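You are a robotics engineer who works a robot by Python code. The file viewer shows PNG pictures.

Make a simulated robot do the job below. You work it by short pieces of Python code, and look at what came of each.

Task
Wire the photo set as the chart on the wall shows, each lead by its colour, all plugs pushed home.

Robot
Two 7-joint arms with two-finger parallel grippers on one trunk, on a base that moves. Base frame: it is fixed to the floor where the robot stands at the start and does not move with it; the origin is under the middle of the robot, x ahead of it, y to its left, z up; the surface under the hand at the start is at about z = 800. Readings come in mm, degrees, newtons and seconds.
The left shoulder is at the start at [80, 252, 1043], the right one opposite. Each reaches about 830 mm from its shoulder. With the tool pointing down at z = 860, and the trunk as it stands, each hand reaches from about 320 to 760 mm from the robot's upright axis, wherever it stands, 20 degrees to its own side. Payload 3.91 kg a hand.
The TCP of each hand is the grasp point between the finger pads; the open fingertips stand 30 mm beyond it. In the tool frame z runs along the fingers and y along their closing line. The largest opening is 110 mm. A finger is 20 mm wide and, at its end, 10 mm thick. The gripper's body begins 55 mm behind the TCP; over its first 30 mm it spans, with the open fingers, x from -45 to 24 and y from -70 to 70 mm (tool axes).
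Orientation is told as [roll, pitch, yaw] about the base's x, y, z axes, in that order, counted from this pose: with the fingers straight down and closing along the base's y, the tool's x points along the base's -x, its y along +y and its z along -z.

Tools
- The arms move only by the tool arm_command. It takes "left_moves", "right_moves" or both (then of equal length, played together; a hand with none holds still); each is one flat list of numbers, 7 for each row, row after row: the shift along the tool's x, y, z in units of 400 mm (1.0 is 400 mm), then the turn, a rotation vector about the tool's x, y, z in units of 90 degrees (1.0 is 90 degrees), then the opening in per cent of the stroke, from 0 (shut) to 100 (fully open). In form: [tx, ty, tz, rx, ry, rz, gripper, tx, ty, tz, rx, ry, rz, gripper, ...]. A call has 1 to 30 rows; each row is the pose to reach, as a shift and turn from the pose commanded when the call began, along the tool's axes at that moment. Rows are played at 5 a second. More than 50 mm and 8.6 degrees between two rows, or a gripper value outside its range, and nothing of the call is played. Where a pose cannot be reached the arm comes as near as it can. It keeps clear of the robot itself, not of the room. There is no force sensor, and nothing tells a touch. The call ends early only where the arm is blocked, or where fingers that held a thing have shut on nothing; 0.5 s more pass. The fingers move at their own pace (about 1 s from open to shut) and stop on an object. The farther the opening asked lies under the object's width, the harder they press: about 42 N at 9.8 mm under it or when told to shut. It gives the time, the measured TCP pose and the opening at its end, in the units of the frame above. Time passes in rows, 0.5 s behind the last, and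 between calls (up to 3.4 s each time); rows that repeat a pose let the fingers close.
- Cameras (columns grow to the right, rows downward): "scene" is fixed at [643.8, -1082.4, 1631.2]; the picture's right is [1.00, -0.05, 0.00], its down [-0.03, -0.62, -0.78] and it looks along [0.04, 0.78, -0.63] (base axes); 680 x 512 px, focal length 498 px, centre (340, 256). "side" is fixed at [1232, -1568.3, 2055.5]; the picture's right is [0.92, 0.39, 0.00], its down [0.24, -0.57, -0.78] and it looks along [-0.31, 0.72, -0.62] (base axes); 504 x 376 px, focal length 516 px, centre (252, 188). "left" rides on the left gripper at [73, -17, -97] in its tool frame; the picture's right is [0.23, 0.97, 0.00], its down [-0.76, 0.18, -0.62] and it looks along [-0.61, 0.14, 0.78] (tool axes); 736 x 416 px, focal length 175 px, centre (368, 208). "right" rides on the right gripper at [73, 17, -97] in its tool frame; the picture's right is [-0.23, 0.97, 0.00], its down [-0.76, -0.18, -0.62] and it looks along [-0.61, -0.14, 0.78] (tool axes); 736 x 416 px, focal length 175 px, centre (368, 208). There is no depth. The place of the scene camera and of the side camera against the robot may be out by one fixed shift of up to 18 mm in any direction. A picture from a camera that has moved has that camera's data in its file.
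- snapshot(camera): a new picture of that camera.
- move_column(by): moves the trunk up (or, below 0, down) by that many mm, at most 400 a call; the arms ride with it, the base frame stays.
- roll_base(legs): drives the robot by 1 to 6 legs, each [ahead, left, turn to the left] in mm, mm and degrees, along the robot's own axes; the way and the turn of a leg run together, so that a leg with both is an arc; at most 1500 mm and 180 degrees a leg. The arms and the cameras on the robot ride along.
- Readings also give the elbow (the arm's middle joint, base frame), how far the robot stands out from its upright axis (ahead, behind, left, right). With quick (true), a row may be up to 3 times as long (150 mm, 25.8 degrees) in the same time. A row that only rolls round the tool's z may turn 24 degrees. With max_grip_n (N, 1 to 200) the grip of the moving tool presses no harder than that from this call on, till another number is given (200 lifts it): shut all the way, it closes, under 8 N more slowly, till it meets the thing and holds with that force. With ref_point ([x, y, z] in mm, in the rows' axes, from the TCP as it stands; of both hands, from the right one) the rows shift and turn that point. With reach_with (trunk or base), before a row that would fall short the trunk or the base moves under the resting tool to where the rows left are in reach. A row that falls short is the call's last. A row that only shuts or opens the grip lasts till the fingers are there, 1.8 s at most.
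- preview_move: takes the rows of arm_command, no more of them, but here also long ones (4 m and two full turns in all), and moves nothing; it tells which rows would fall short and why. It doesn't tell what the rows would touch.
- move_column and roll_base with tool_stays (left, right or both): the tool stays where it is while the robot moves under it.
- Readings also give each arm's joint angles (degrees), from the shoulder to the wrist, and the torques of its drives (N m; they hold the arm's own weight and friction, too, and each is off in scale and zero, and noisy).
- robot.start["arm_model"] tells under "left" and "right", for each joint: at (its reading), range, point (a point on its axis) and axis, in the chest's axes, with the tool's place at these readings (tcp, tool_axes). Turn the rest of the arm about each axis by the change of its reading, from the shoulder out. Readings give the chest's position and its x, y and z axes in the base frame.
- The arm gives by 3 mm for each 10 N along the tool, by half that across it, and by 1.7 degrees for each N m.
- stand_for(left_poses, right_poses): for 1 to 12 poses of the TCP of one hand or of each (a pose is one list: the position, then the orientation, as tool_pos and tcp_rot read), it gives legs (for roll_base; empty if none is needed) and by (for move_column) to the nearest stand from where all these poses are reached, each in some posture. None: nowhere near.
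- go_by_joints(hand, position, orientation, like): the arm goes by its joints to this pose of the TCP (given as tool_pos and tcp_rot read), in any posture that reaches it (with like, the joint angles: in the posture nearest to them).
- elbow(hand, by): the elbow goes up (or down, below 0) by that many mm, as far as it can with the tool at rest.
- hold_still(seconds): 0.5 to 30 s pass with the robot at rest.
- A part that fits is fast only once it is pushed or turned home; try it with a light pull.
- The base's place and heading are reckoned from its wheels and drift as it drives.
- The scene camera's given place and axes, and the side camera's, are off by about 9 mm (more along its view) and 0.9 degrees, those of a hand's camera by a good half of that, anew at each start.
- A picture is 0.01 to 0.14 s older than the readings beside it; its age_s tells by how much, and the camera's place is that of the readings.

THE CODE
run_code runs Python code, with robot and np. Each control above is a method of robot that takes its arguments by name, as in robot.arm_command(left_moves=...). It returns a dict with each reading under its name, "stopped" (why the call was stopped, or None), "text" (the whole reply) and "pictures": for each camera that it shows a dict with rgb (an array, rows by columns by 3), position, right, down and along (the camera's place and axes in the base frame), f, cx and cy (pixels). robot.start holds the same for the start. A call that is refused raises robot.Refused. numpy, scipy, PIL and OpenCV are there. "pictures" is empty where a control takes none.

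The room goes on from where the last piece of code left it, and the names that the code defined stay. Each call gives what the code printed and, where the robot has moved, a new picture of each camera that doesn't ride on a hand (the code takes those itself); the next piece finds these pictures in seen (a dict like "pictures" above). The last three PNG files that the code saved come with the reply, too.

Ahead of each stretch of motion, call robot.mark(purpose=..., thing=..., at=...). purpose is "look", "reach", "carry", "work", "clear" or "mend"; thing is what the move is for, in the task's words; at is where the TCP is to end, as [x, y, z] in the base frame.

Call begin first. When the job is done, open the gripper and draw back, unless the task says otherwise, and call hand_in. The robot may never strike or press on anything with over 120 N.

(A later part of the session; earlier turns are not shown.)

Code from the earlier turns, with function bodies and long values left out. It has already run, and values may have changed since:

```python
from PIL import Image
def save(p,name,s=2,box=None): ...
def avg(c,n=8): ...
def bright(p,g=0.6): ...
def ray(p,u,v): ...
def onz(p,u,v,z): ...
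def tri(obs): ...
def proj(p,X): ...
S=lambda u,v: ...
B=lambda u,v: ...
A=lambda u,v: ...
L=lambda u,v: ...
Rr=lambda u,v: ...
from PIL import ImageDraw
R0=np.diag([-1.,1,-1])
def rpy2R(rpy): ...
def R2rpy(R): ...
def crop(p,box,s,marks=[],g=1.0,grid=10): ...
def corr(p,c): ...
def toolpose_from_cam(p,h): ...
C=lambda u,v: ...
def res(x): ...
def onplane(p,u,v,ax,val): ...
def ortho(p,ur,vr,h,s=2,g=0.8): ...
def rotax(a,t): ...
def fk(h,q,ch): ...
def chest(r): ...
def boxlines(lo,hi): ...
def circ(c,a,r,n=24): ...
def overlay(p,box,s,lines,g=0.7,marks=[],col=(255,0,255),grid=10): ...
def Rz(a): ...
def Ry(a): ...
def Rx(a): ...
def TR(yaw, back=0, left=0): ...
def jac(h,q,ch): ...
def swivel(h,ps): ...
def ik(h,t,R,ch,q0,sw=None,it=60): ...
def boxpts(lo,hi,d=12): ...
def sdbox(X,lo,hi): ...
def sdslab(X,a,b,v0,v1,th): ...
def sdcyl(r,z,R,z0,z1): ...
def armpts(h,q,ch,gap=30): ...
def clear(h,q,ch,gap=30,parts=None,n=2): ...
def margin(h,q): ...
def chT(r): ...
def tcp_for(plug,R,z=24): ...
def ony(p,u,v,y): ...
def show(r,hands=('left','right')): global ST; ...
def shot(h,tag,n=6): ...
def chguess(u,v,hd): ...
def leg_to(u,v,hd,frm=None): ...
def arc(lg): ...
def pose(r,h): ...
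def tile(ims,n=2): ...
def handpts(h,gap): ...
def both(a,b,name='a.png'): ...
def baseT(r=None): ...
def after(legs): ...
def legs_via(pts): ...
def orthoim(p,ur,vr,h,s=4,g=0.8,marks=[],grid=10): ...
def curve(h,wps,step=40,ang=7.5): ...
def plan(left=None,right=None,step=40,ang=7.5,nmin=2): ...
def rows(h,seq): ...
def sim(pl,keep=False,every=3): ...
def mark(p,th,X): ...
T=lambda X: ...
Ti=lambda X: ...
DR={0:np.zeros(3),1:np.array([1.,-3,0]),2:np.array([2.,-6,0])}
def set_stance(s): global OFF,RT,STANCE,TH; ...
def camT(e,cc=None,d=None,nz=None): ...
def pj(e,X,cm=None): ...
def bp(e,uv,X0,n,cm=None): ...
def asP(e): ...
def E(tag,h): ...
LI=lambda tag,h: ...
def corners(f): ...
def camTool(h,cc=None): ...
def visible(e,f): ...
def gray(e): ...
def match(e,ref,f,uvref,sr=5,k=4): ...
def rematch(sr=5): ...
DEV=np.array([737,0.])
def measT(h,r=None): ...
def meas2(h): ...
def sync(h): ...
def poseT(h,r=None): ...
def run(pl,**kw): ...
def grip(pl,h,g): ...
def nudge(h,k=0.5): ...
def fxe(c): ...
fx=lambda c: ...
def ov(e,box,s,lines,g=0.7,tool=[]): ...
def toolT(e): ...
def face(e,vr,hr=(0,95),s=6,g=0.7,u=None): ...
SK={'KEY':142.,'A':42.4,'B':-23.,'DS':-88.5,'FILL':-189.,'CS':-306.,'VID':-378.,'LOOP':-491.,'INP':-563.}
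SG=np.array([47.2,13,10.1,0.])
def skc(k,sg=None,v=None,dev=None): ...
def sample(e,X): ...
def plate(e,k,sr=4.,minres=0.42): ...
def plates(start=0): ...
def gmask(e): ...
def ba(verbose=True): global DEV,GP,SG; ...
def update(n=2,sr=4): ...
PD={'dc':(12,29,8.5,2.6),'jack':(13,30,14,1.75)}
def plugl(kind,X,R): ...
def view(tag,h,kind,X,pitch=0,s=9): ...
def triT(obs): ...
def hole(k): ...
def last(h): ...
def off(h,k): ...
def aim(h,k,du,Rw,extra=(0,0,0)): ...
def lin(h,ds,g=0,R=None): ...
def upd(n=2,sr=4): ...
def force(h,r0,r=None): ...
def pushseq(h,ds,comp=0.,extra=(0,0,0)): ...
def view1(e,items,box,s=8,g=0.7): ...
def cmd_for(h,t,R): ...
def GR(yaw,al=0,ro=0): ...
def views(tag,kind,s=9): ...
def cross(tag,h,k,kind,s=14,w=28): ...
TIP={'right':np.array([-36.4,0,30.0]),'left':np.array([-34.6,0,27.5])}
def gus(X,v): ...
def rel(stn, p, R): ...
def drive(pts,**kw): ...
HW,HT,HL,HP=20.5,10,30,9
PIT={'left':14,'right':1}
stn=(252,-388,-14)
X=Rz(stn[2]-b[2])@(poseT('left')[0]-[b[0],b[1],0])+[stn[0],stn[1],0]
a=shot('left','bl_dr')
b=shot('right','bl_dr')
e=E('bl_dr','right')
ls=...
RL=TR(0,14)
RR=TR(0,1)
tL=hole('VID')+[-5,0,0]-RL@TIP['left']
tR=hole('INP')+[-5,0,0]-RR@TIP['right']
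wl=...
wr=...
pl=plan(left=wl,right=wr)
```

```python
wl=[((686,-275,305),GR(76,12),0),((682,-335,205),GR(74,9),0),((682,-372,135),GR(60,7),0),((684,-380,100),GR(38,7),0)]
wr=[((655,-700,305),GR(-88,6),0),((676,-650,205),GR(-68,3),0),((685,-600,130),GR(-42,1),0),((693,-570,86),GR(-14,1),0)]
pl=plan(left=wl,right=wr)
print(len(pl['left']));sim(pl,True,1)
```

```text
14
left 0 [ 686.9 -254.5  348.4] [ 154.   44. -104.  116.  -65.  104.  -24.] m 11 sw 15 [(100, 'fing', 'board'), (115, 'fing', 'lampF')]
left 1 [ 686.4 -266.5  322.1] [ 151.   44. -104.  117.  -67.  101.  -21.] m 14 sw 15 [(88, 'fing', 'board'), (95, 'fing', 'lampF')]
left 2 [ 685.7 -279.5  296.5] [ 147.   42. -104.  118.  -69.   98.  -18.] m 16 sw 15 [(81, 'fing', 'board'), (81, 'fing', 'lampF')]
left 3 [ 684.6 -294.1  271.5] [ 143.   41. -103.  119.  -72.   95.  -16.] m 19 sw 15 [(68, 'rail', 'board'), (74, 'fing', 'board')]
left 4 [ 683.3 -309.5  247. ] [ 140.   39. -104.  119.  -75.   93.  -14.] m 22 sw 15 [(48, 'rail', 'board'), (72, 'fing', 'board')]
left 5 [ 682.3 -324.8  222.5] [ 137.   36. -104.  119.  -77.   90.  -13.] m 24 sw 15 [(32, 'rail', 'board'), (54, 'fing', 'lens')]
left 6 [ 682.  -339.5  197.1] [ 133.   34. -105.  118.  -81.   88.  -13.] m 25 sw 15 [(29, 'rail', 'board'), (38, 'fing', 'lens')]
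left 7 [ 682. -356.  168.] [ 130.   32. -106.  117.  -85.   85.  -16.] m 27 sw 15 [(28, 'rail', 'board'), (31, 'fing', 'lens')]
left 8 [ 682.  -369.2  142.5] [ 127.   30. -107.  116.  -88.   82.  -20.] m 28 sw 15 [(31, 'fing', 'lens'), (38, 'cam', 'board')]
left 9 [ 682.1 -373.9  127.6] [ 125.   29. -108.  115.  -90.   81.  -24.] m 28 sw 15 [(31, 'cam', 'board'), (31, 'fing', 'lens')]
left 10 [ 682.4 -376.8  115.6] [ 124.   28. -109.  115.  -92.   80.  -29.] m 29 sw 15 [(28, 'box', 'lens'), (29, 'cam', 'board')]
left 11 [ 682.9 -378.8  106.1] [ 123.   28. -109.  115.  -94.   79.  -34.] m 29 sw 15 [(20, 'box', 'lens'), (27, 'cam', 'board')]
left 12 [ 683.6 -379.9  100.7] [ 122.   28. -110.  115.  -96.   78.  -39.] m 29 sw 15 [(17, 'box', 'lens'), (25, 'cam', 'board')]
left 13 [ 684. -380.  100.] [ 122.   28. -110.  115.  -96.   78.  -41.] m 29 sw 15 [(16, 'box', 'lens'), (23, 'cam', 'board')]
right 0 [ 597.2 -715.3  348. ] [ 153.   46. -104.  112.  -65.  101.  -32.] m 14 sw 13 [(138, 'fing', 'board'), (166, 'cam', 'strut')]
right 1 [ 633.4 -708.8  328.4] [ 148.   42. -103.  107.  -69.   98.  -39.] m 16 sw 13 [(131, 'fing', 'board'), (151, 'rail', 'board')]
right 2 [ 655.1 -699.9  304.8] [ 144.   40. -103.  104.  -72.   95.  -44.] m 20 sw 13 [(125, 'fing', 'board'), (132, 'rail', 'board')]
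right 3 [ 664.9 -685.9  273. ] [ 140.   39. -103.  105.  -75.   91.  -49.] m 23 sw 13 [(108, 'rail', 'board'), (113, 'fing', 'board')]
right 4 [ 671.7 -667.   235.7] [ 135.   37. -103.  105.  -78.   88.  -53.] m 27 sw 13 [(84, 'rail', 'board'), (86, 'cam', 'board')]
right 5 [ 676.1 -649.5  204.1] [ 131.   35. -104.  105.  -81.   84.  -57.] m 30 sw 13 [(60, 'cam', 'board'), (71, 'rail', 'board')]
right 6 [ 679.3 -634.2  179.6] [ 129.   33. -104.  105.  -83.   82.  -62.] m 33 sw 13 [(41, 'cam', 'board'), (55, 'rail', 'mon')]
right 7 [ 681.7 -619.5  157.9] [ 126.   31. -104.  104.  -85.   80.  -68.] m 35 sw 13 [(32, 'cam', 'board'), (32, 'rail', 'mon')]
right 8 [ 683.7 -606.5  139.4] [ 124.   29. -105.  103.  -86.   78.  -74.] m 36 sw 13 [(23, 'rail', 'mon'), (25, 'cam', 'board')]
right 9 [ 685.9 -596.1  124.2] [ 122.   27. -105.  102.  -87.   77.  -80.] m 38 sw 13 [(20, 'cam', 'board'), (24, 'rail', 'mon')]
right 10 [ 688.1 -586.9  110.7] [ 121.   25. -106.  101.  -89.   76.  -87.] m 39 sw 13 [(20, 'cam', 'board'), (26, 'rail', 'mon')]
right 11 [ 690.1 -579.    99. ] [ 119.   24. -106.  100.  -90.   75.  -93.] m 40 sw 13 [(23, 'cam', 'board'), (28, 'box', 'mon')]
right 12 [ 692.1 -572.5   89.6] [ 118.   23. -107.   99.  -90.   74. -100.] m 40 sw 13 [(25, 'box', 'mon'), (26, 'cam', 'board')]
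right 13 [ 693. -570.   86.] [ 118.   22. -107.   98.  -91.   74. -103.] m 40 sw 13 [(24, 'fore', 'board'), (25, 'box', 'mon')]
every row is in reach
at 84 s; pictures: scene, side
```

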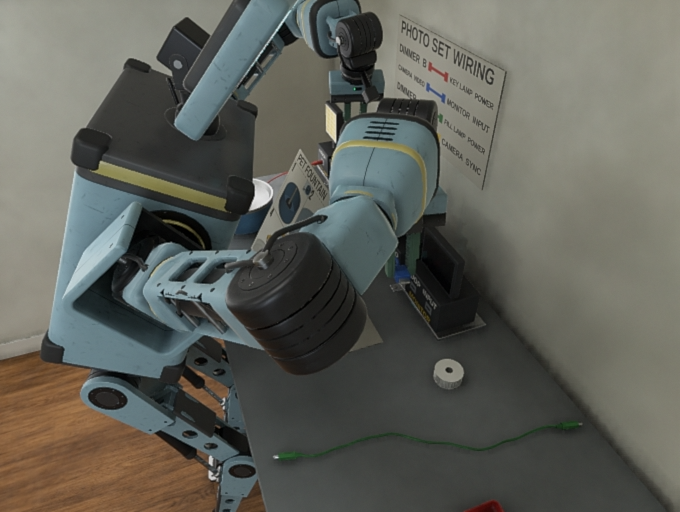

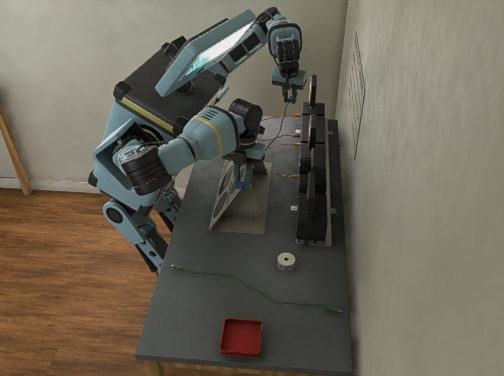

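```python
wl[-1]=((682,-380,100),GR(38,7),0)
pl=plan(left=wl,right=wr)
mark('carry','blue lead',wl[-1][0])
r=run(pl)
a=shot('left','bl_in');b=shot('right','bl_in');both(a,b);upd(2,7)
```

```text
t 87.4 stopped None base [344.7, -290.2, 3.4] trunk [-416.0, 99.0] chest [ 283.1 -396.   359.3] pitch 25.3
  left [ 680.9 -381.6  100.9] [-0.1 -6.8 38.1] gap 19.9 q [ 127.   27. -114.  116.  -94.   73.  -40.] sw 20 [(18, 'box', 'lens'), (21, 'cam', 'board')]
  right [ 690.9 -571.8   86.4] [  0.1  -1.2 -14.2] gap 19.6 q [ 121.   22. -110.  100.  -89.   72. -103.] sw 16 [(25, 'fore', 'board'), (26, 'box', 'mon')]
   err [-1.1 -1.6  0.9 -0.2  0.1  0. ] [-1.9  0.8 -0.4 -0.2  0.1  0.1] tq [13.83, -0.92, 8.21, -1.17, -0.23, 0.29, 0.06]
   err [-2.1 -1.8  0.4  0.  -0.2 -0.2] [-2.5 -0.8  0.9  0.1 -0.1 -0.1] tq [18.7, -0.38, 8.47, -0.83, 0.08, 0.04, 0.01]
["left joints allow a turn about the tool's z of: [130.0, -210.0]", "right joints allow a turn about the tool's z of: [290.0, -70.0]"]
left tool [ 680.  -379.6  100.1] [-0.1 -6.8 37.8] cmd [ 681.6 -379.2  100. ] n 10 med 0.13 ['LOOP']
right tool [ 689.8 -570.6   86.6] [  0.1  -1.2 -14.4] cmd [ 691.9 -569.3   86. ] n 12 med 0.09 ['VID', 'LOOP']
at 87 s; pictures: scene, side, a.png
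```

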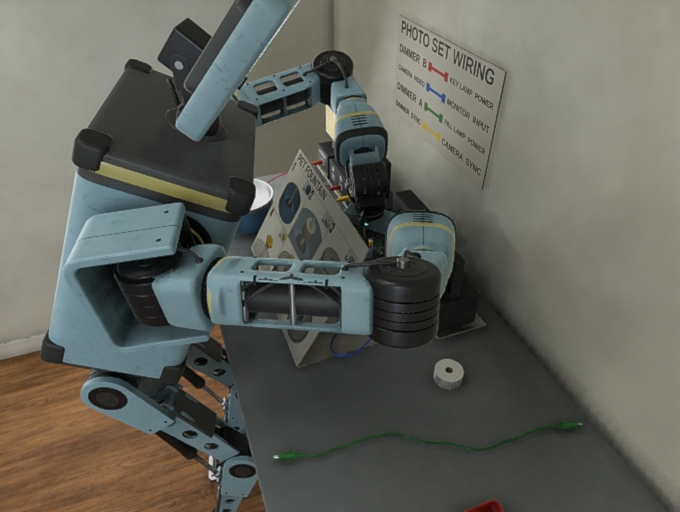

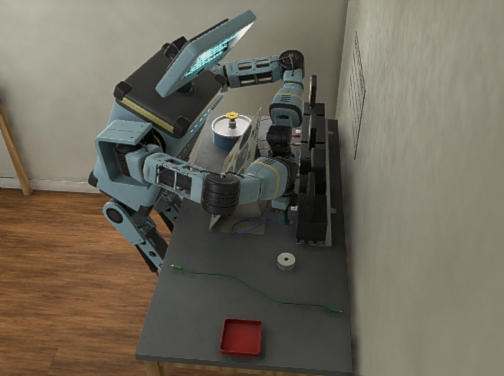

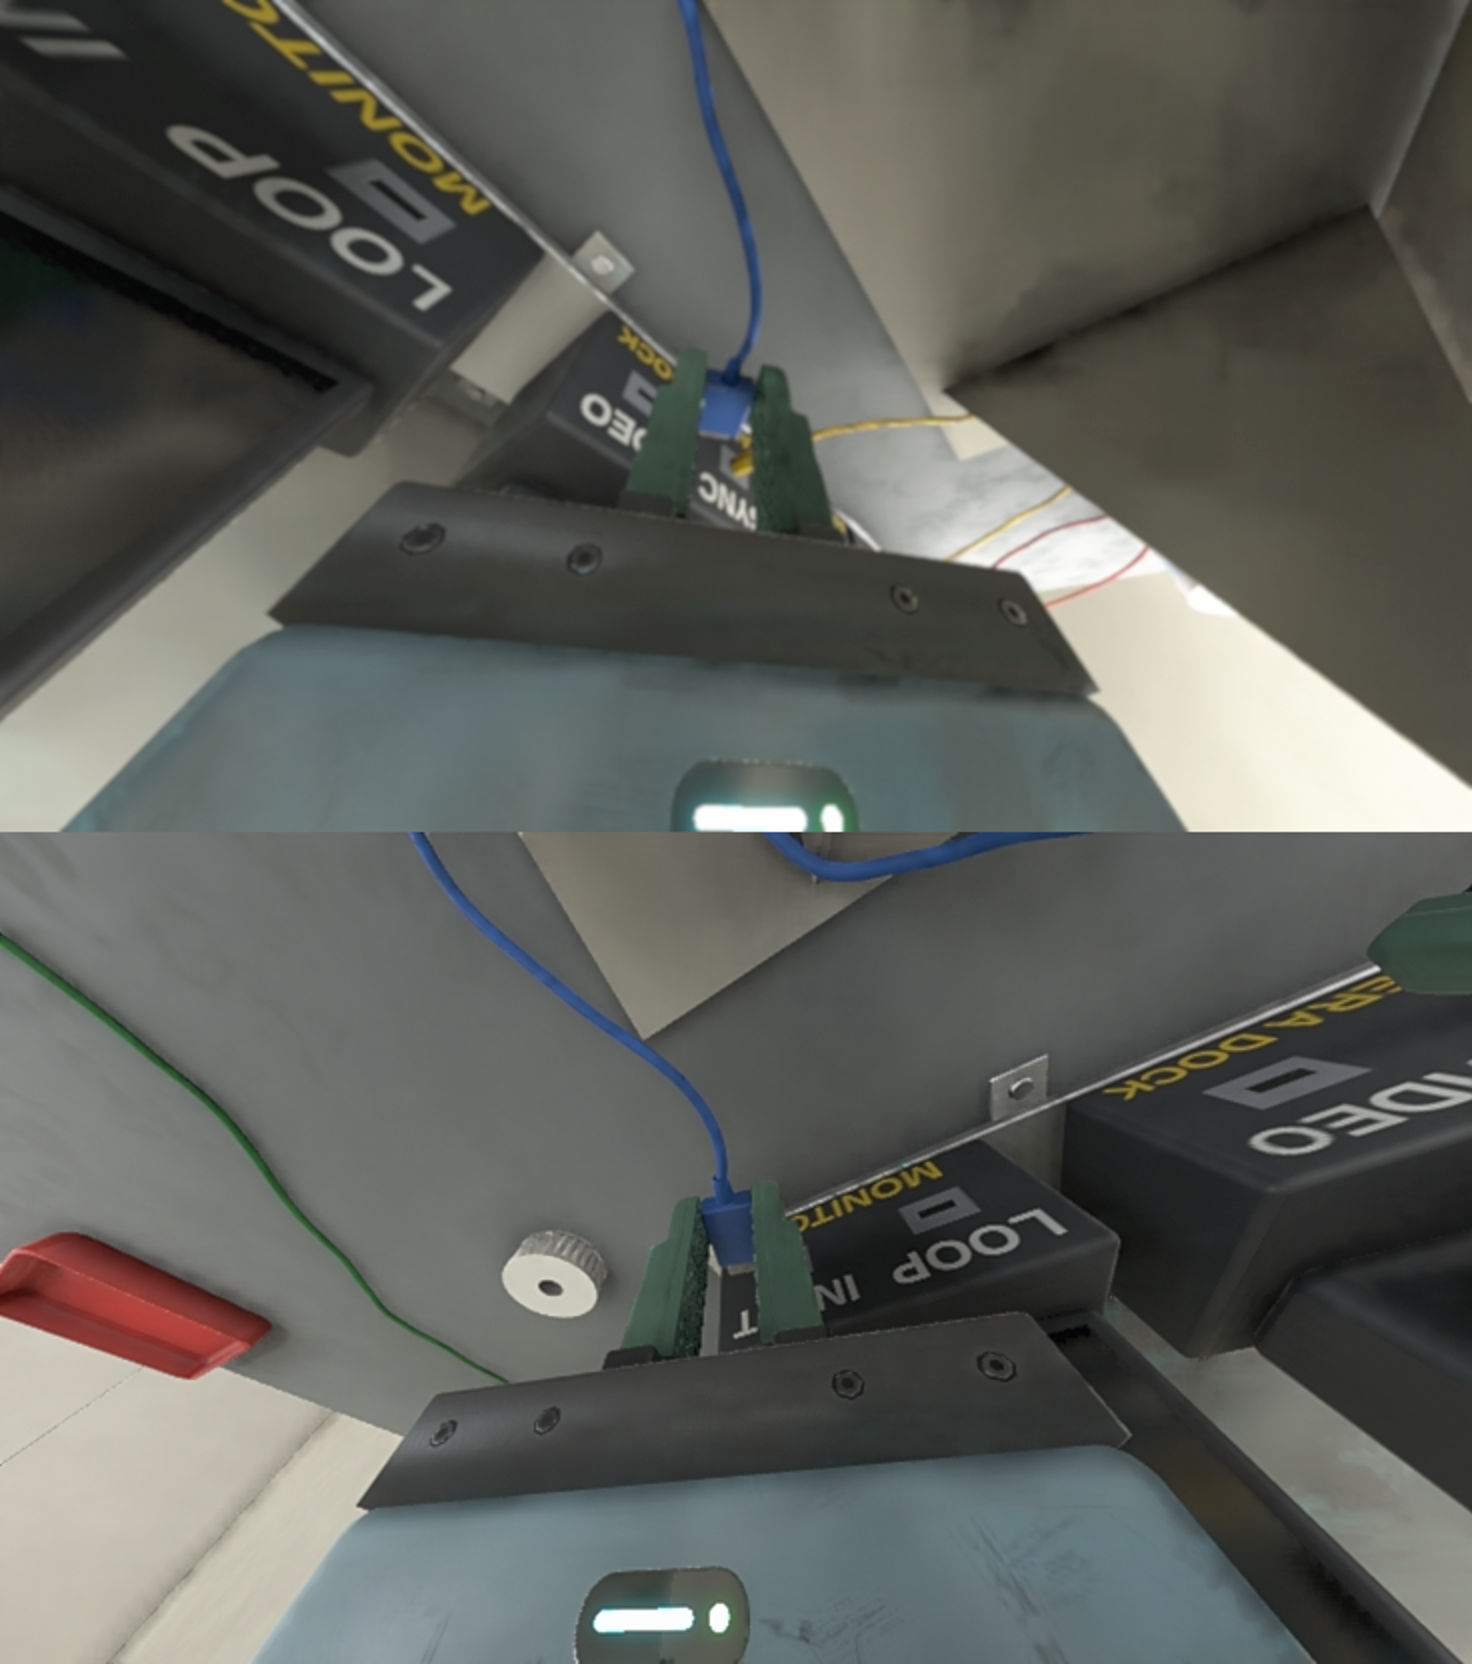

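```python
tL=hole('VID')+[-4,0,0]-RL@TIP['left'];tR=hole('INP')+[-4,0,0]-RR@TIP['right']
cL=cmd_for('left',tL,RL);cR=cmd_for('right',tR,RR)
print(cL[0],cR[0],hole('VID'),hole('INP'))
wl=[((685,-379.5,85),GR(19,10),0),(tL+[0.5,0,0],RL,0)];wr=[(tR+[0.5,0.5,0],RR,0)]
pl=plan(left=wl,right=wr)
print(len(pl['left']));sim(pl,True,1)
views('bl_in','hdmi')
```

```text
[ 690.7 -378.9   73.1] [ 704.5 -562.7   73. ] [ 737.2 -379.3   47.7] [ 737.5 -564.    47.7]
7
left 0 [ 682.1 -379.3   97.2] [ 127.   26. -115.  116.  -95.   74.  -42.] m 27 sw 20 [(17, 'box', 'lens'), (19, 'cam', 'board')]
left 1 [ 683.2 -379.4   92. ] [ 126.   26. -115.  116.  -97.   73.  -47.] m 27 sw 20 [(16, 'box', 'lens'), (17, 'cam', 'board')]
left 2 [ 684.4 -379.5   87.1] [ 126.   26. -115.  117.  -99.   73.  -52.] m 27 sw 20 [(16, 'box', 'lens'), (16, 'cam', 'board')]
left 3 [ 685.7 -379.5   82.7] [ 125.   26. -116.  118. -102.   72.  -57.] m 26 sw 20 [(15, 'cam', 'board'), (16, 'box', 'lens')]
left 4 [ 687.2 -379.4   78.6] [ 125.   27. -116.  118. -105.   72.  -62.] m 25 sw 20 [(14, 'fore', 'board'), (16, 'cam', 'board')]
left 5 [ 688.8 -379.3   74.9] [ 124.   27. -117.  119. -108.   71.  -67.] m 24 sw 20 [(10, 'fore', 'board'), (13, 'wrist', 'board')]
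left 6 [ 689.7 -379.3   73.2] [ 124.   27. -117.  120. -109.   70.  -69.] m 24 sw 20 [(8, 'fore', 'board'), (12, 'wrist', 'board')]
right 0 [ 692.8 -568.8   85. ] [ 120.   22. -110.   99.  -89.   72. -104.] m 37 sw 16 [(24, 'fore', 'board'), (25, 'box', 'mon')]
right 1 [ 694.6 -567.8   82.9] [ 120.   21. -110.   98.  -89.   71. -107.] m 37 sw 16 [(22, 'fore', 'board'), (23, 'box', 'mon')]
right 2 [ 696.5 -566.9   80.9] [ 120.   21. -110.   98.  -89.   71. -110.] m 37 sw 16 [(21, 'fore', 'board'), (22, 'box', 'mon')]
right 3 [ 698.3 -565.9   78.8] [ 120.   21. -110.   97.  -89.   71. -112.] m 37 sw 16 [(20, 'box', 'mon'), (21, 'fore', 'board')]
right 4 [ 700.1 -564.9   76.7] [ 119.   20. -110.   97.  -89.   71. -115.] m 37 sw 16 [(19, 'box', 'mon'), (21, 'fore', 'board')]
right 5 [ 701.9 -564.    74.7] [ 119.   20. -110.   96.  -89.   71. -117.] m 37 sw 16 [(18, 'box', 'mon'), (20, 'fore', 'board')]
right 6 [ 702.9 -563.5   73.6] [ 119.   20. -110.   96.  -89.   71. -119.] m 37 sw 16 [(17, 'box', 'mon'), (20, 'fore', 'board')]
every row is in reach
at 87 s; pictures: scene, side, b.png
```

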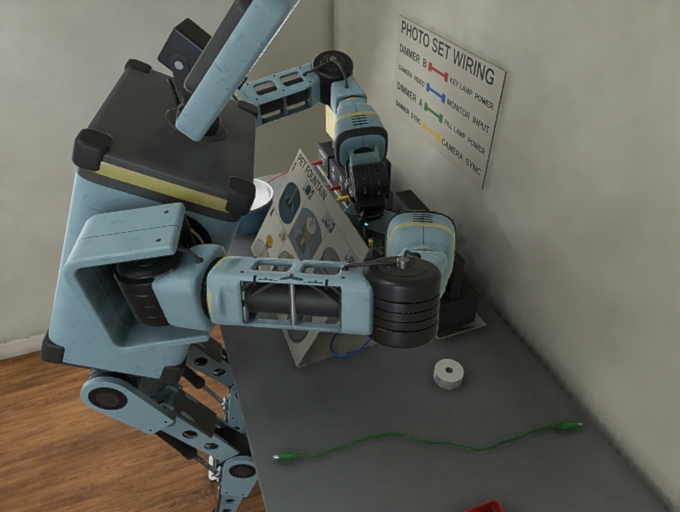

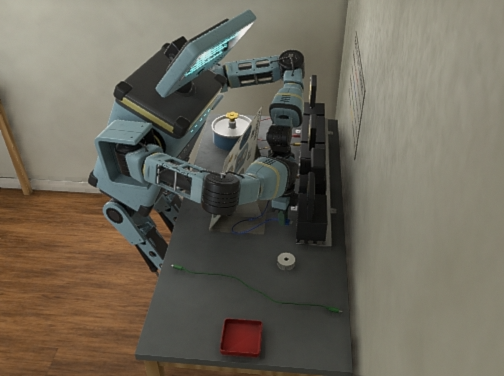

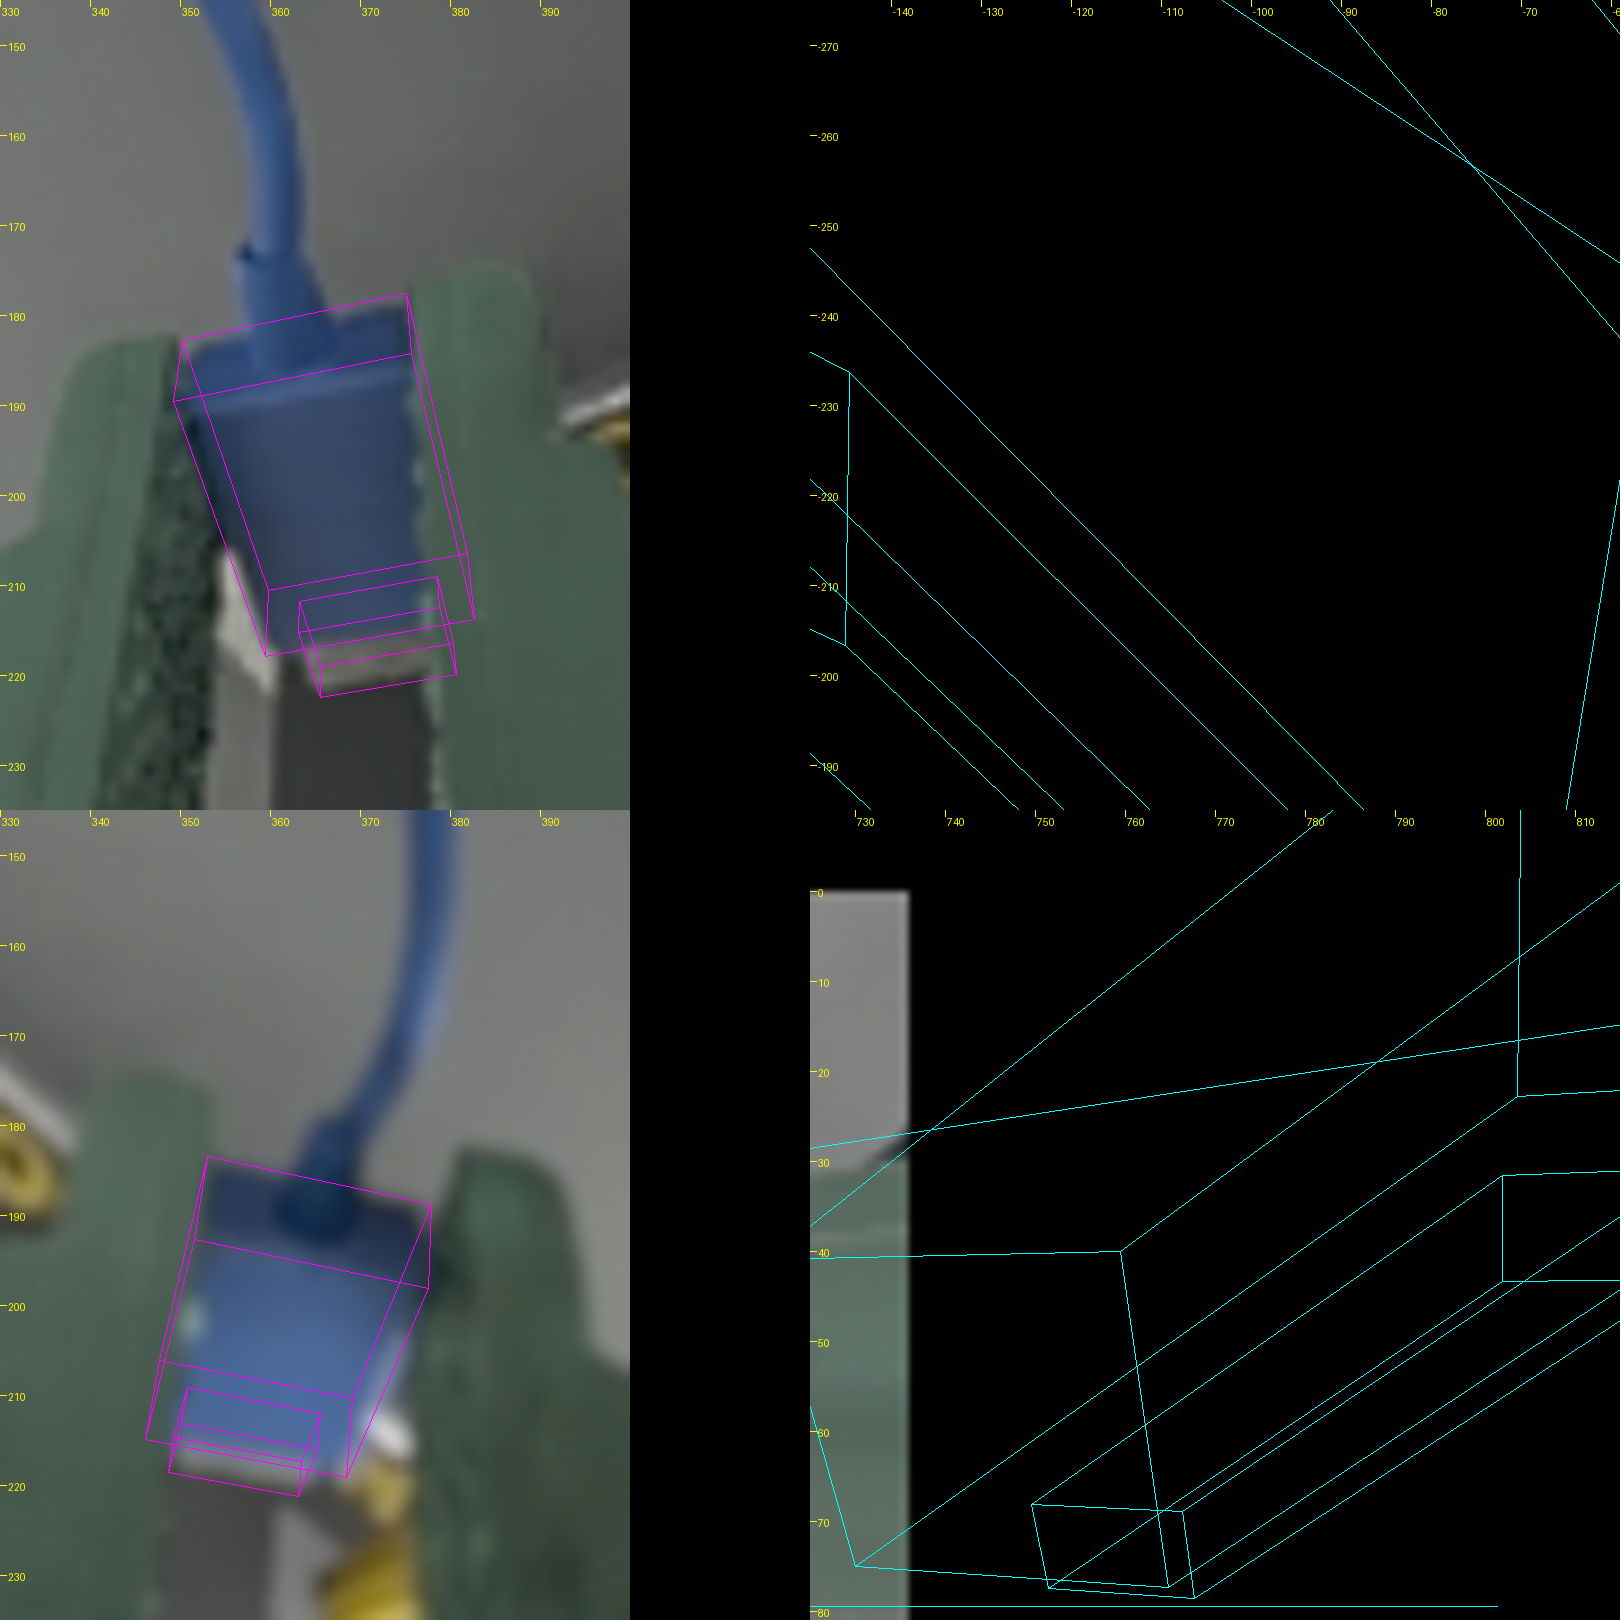

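```python
mark('carry','blue lead',tL)
r=robot.elbow(hand='left',by=45);show(r);sync('left')
pl=plan(left=wl,right=wr)
sim(pl,True,2)
```

```text
t 88.4 stopped None base [344.7, -290.2, 3.4] trunk [-416.0, 99.0] chest [ 280.9 -394.4  364. ] pitch 24.8
  left [ 680.5 -381.1  100.8] [ 0.  -6.8 37.9] gap 19.9 q [ 134.   22. -124.  116.  -89.   64.  -40.] sw 30 [(19, 'box', 'lens'), (20, 'cam', 'board')]
  right [ 689.6 -571.5   86. ] [  0.1  -1.  -14.3] gap 19.6 q [ 120.   22. -110.   99.  -89.   71. -103.] sw 16 [(25, 'cam', 'board'), (25, 'fore', 'board')]
left 1 [ 682.6 -379.7   92. ] [ 133.   22. -124.  116.  -93.   64.  -47.] m 22 sw 30 [(16, 'box', 'lens'), (17, 'cam', 'board')]
left 3 [ 685.8 -379.4   82.7] [ 132.   22. -125.  117.  -98.   63.  -56.] m 21 sw 30 [(15, 'cam', 'board'), (16, 'box', 'lens')]
left 5 [ 688.9 -379.3   74.9] [ 131.   23. -126.  119. -105.   62.  -64.] m 20 sw 30 [(12, 'wrist', 'board'), (17, 'box', 'lens')]
left 6 [ 689.7 -379.3   73.2] [ 131.   23. -126.  119. -106.   62.  -67.] m 20 sw 30 [(11, 'wrist', 'board'), (15, 'fore', 'board')]
right 1 [ 694.6 -567.8   82.9] [ 119.   21. -110.   98.  -89.   71. -107.] m 37 sw 16 [(22, 'fore', 'board'), (23, 'box', 'mon')]
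right 3 [ 698.3 -565.9   78.8] [ 119.   20. -110.   97.  -89.   71. -112.] m 36 sw 16 [(20, 'box', 'mon'), (21, 'fore', 'board')]
right 5 [ 701.9 -564.    74.7] [ 118.   20. -110.   95.  -89.   70. -118.] m 36 sw 16 [(18, 'box', 'mon'), (20, 'fore', 'board')]
right 6 [ 702.9 -563.5   73.6] [ 118.   19. -110.   95.  -89.   70. -119.] m 36 sw 16 [(17, 'box', 'mon'), (20, 'fore', 'board')]
every row is in reach
at 88 s; pictures: scene, side
```

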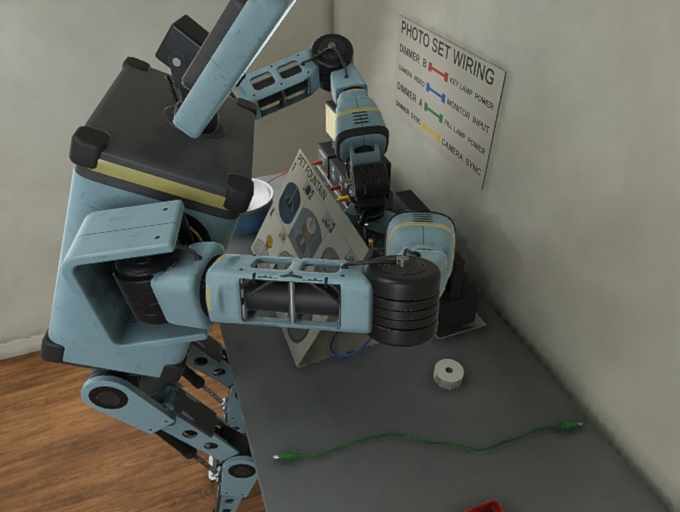

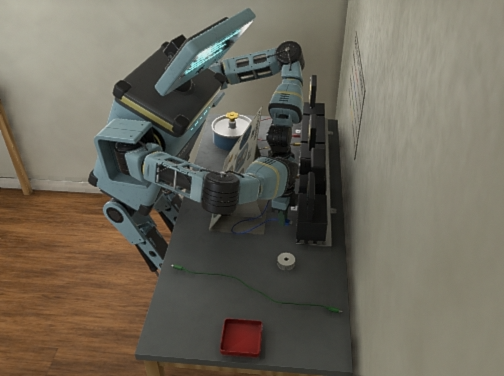

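```python
sync('right')
pl=plan(left=wl,right=[(tR,RR,0)])
r=run(pl)
a=shot('left','bl_pre');b=shot('right','bl_pre');both(a,b);upd(2,4)
print(off('left','VID'),off('right','INP'))
views('bl_pre','hdmi')
tile([cross('bl_pre','left','VID','hdmi'),cross('bl_pre','right','INP','hdmi')],2).save('c.png')
```

```text
t 90.2 stopped None base [344.7, -290.2, 3.4] trunk [-416.0, 99.0] chest [ 281.7 -394.9  359.3] pitch 25.3
  left [ 690.5 -377.3   73.1] [  0.  -14.3  -0.1] gap 19.9 q [ 134.   22. -129.  120. -105.   59.  -66.] sw 33 [(10, 'wrist', 'board'), (16, 'fore', 'board')]
  right [ 702.  -564.2   71.6] [-0.  -0.7  0.1] gap 19.6 q [ 118.   20. -110.   95.  -89.   71. -119.] sw 15 [(17, 'box', 'mon'), (19, 'fore', 'board')]
   err [ 0.9  2.  -0.1 -0.  -0.3 -0.1] [-0.1  1.3 -0.3  0.  -0.2 -0.1] tq [13.96, -0.05, 7.02, -1.52, -0.3, 0.25, 0.08]
   err [-0.3 -0.2 -2.1 -0.   0.3  0.1] [-0.4  0.8 -1.3 -0.   0.1 -0. ] tq [18.69, -0.15, 7.7, 0.16, -0.02, -0.12, 0.02]
["left joints allow a turn about the tool's z of: [110.0, -250.0]", "right joints allow a turn about the tool's z of: [290.0, -50.0]"]
left tool [ 689.3 -378.5   73.7] [ -0.1 -14.3  -0.2] cmd [ 689.5 -379.7   73.2] n 21 med 0.17 ['FILL', 'LOOP']
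right tool [ 702.3 -564.3   72.6] [ 0.  -0.9 -0. ] cmd [ 702.  -564.4   73.6] n 11 med 0.07 ['VID', 'LOOP']
[-3.7  0.7  0.8] [-4.  -0.3 -1. ]
at 90 s; pictures: scene, side, a.png, b.png, c.png
```

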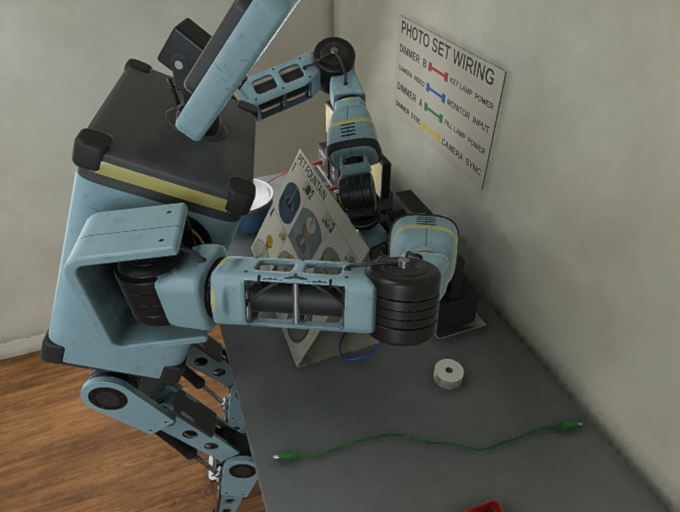

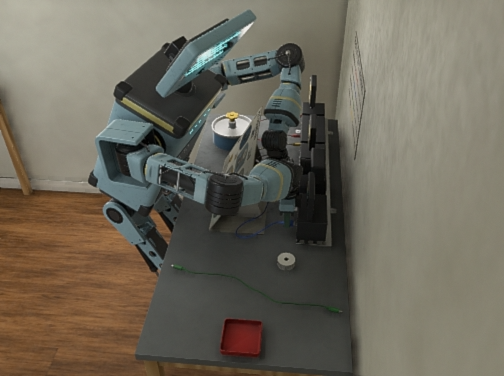

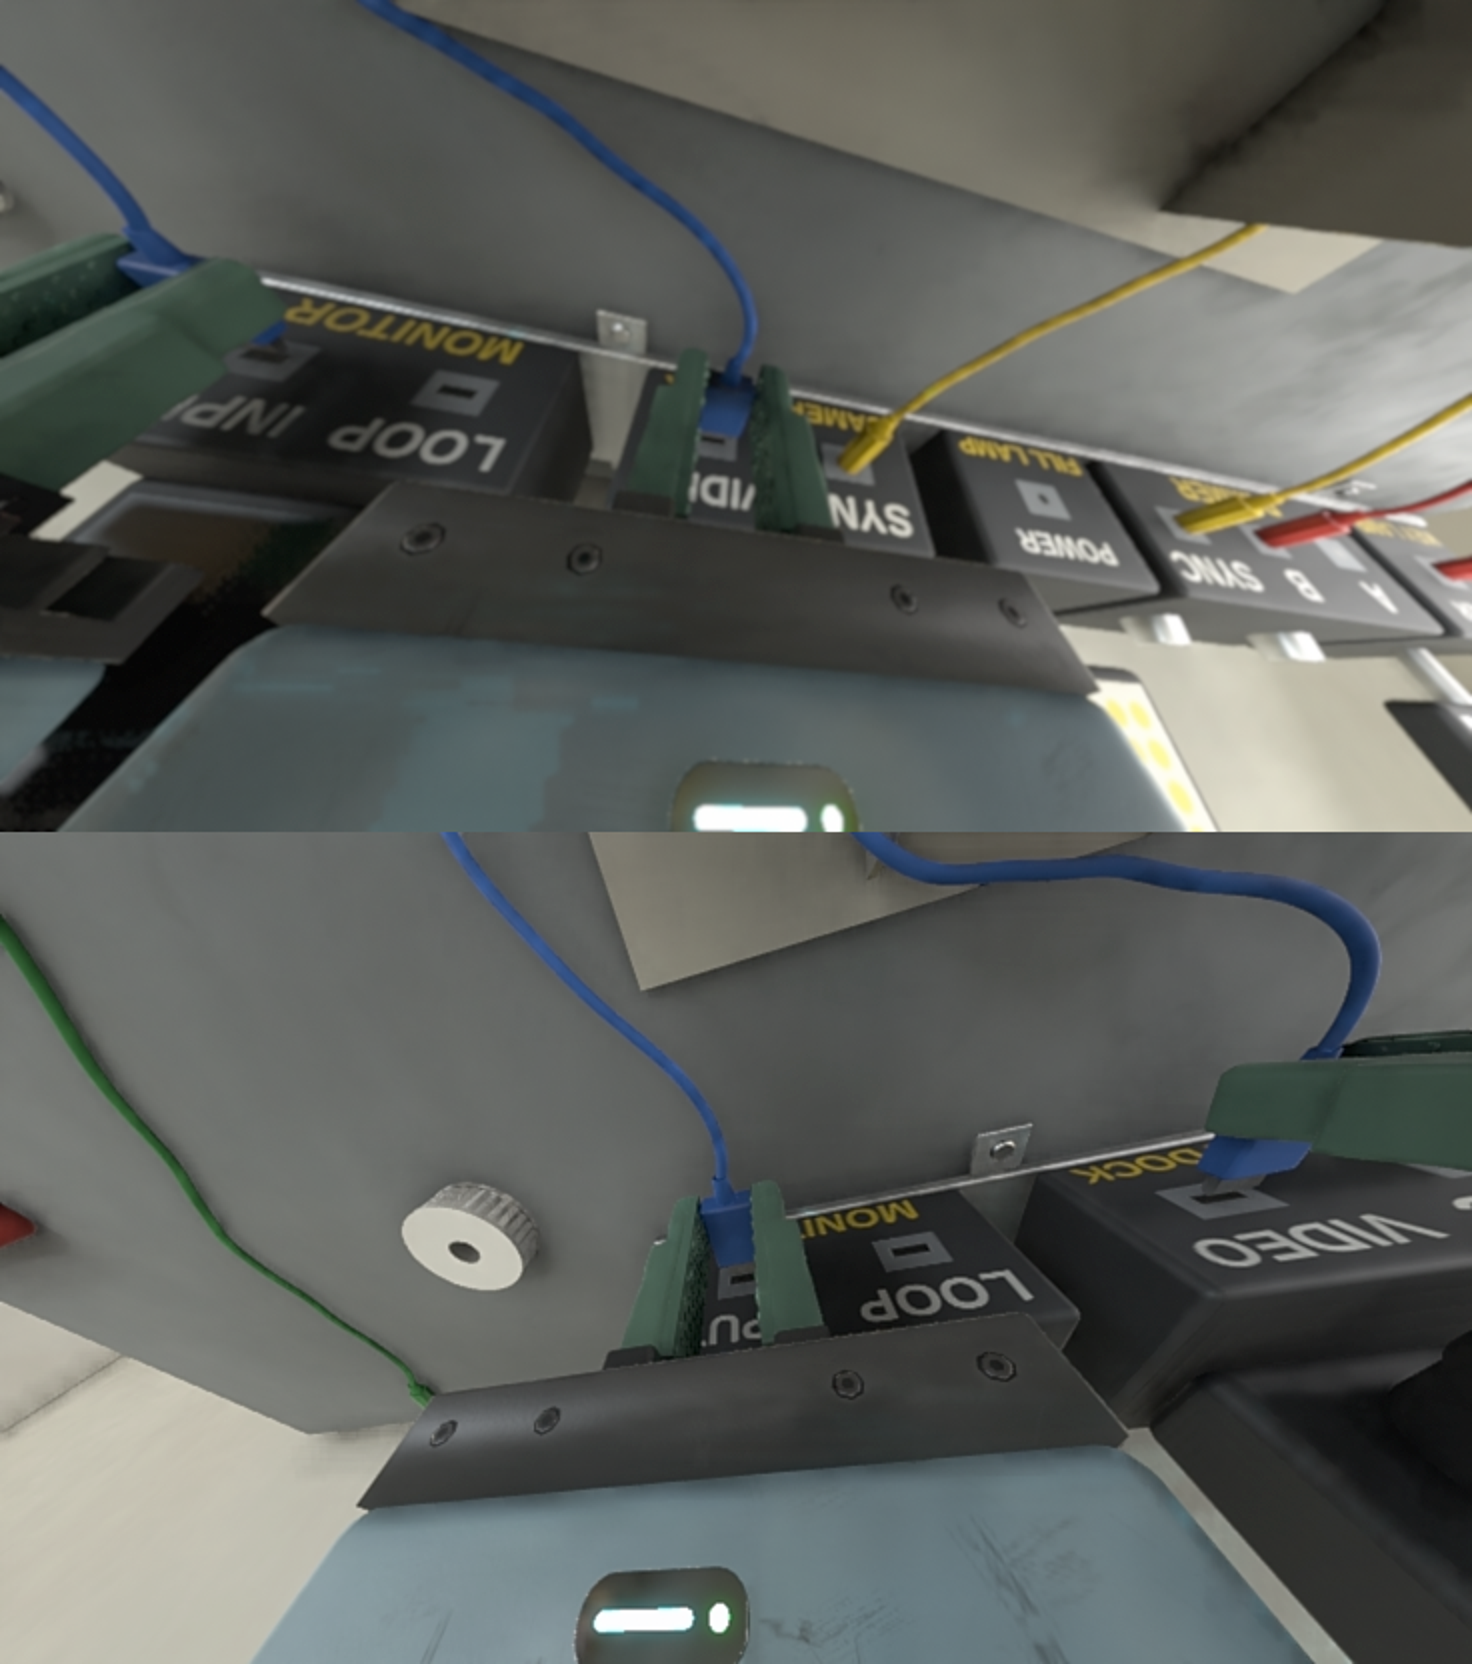

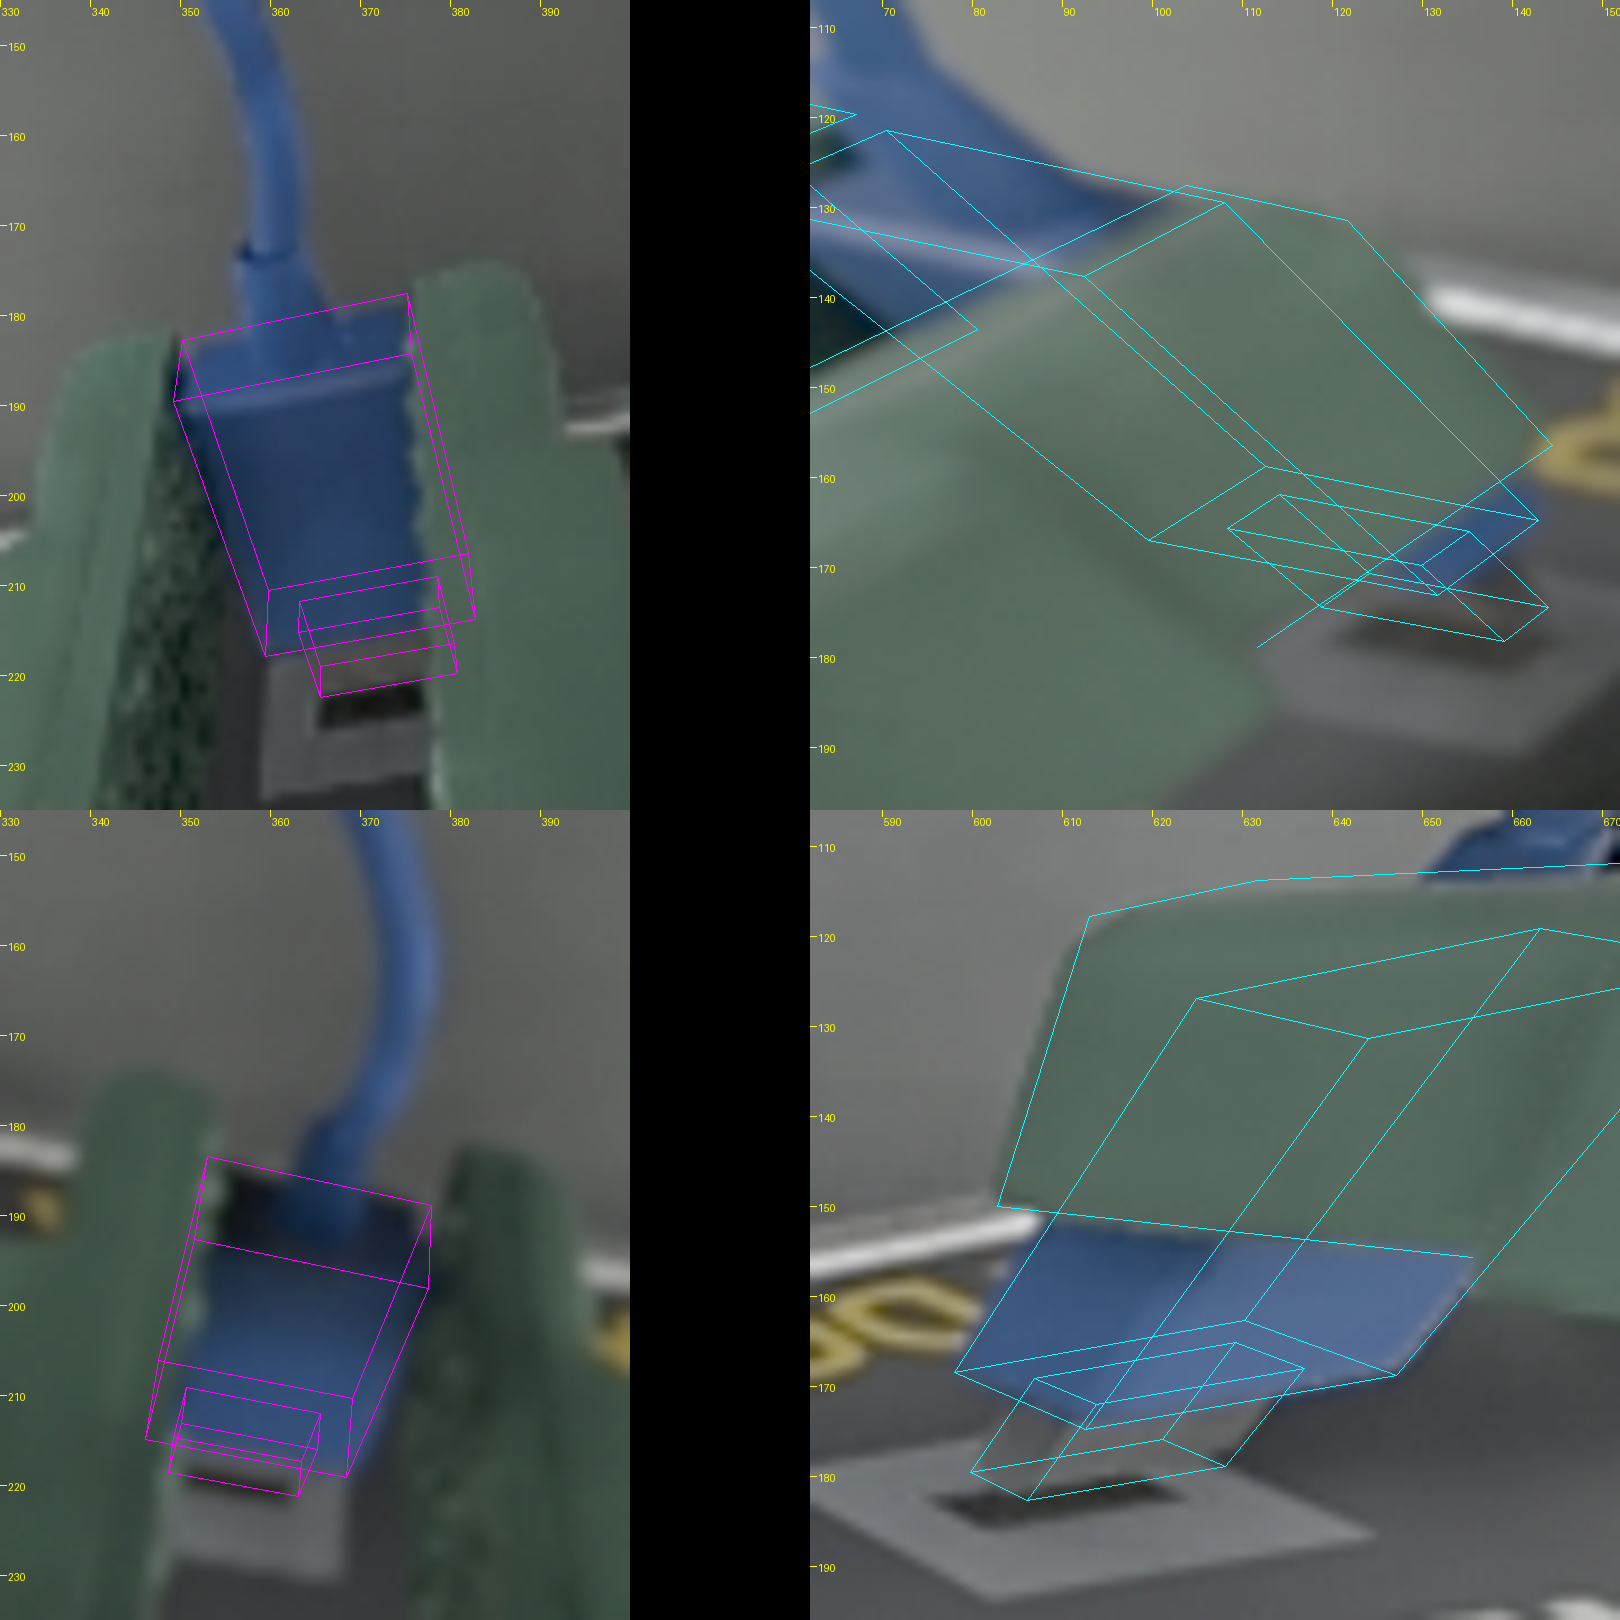

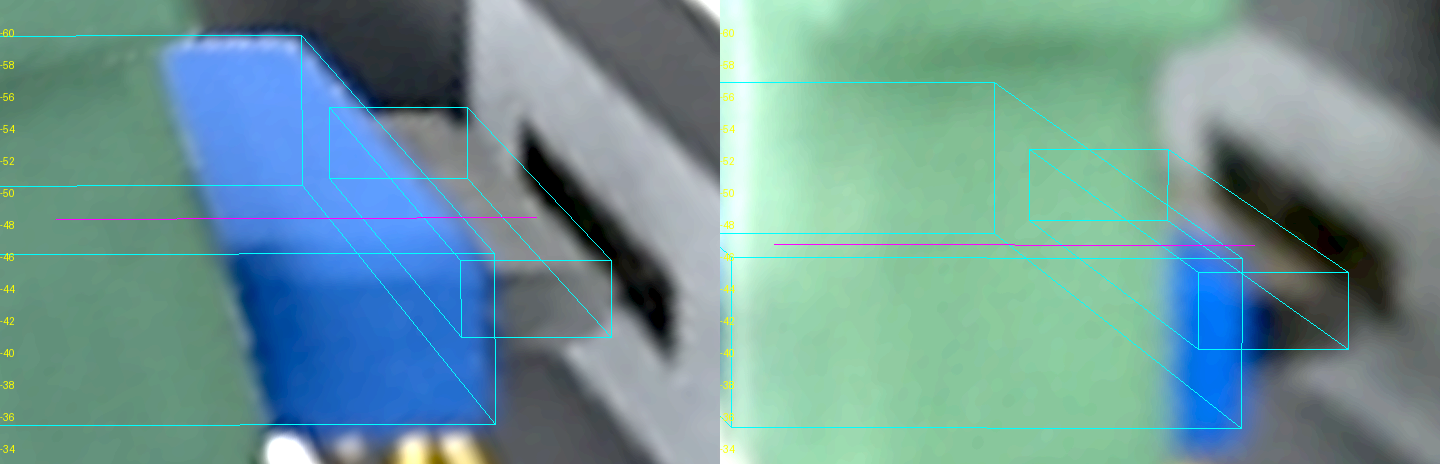

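```python
print(SG,DEV,SK)
def rect(k,w,hh):
    c=hole(k);return np.array([c+[0,a*w/2,b*hh/2] for a,b in[(1,1),(1,-1),(-1,-1),(-1,1),(1,1)]])
def zoom(tag,cam,h,k,s=16,w=24,hh=20,lines=True,kind='hdmi'):
    e=E(tag,cam);t,R=toolT(E(tag,h));c=pj(e,hole(k)+[-6,0,0]).astype(int);box=(c[0]-w,c[1]-hh,c[0]+w,c[1]+hh)
    a=e['p']['rgb'][box[1]:box[3],box[0]:box[2]].astype(float);lo,hi=np.percentile(a,[0.5,99]);a=(255*np.clip((a-lo)/(hi-lo),0,1)**0.75).astype(np.uint8)
    im=Image.fromarray(a).resize((2*w*s,2*hh*s),Image.BICUBIC);d=ImageDraw.Draw(im)
    if lines:
        n=HP if kind=='hdmi' else PD[kind][2]
        for l in plugl(kind,TIP[h]+Ry(PIT[h])@[n,0,0],Ry(PIT[h])): d.line([tuple(x) for x in (pj(e,l@R.T+t)-box[:2])*s],fill=(255,0,255))
        for l in ([rect(k,14,4.5)] if kind=='hdmi' else [circ(hole(k),np.array([1.,0,0]),2.8,16)]): d.line([tuple(x) for x in (pj(e,l)-box[:2])*s],fill=(0,255,255))
    for x in range(box[0]-box[0]%5+5,box[2],5): d.text(((x-box[0])*s,0),'|%d'%x,fill=(255,255,0))
    for y in range(box[1]-box[1]%5+5,box[3],5): d.text((0,(y-box[1])*s-5),'-%d'%y,fill=(255,255,0))
    return im
tile([zoom('bl_pre',c,'right','INP',lines=l) for l in(1,0) for c in('right','left')],2).save('a.png')
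tile([zoom('bl_pre',c,'left','VID',lines=l,w=24 if c=='left' else 32,s=16 if c=='left' else 12) for l in(1,0) for c in('left','right')],2).save('b.png')
```

```text
[47.7 13.2 10.2 -0. ] [736.9  -1.2] {'KEY': np.float64(141.7), 'A': np.float64(42.43247203620354), 'B': np.float64(-22.595223824415726), 'DS': np.float64(-87.83363351330829), 'FILL': np.float64(-187.9155939724171), 'CS': np.float64(-307.0323691319008), 'VID': np.float64(-379.4034623202572), 'LOOP': np.float64(-492.7269979915702), 'INP': np.float64(-564.0)}
at 90 s; pictures: a.png, b.png
```

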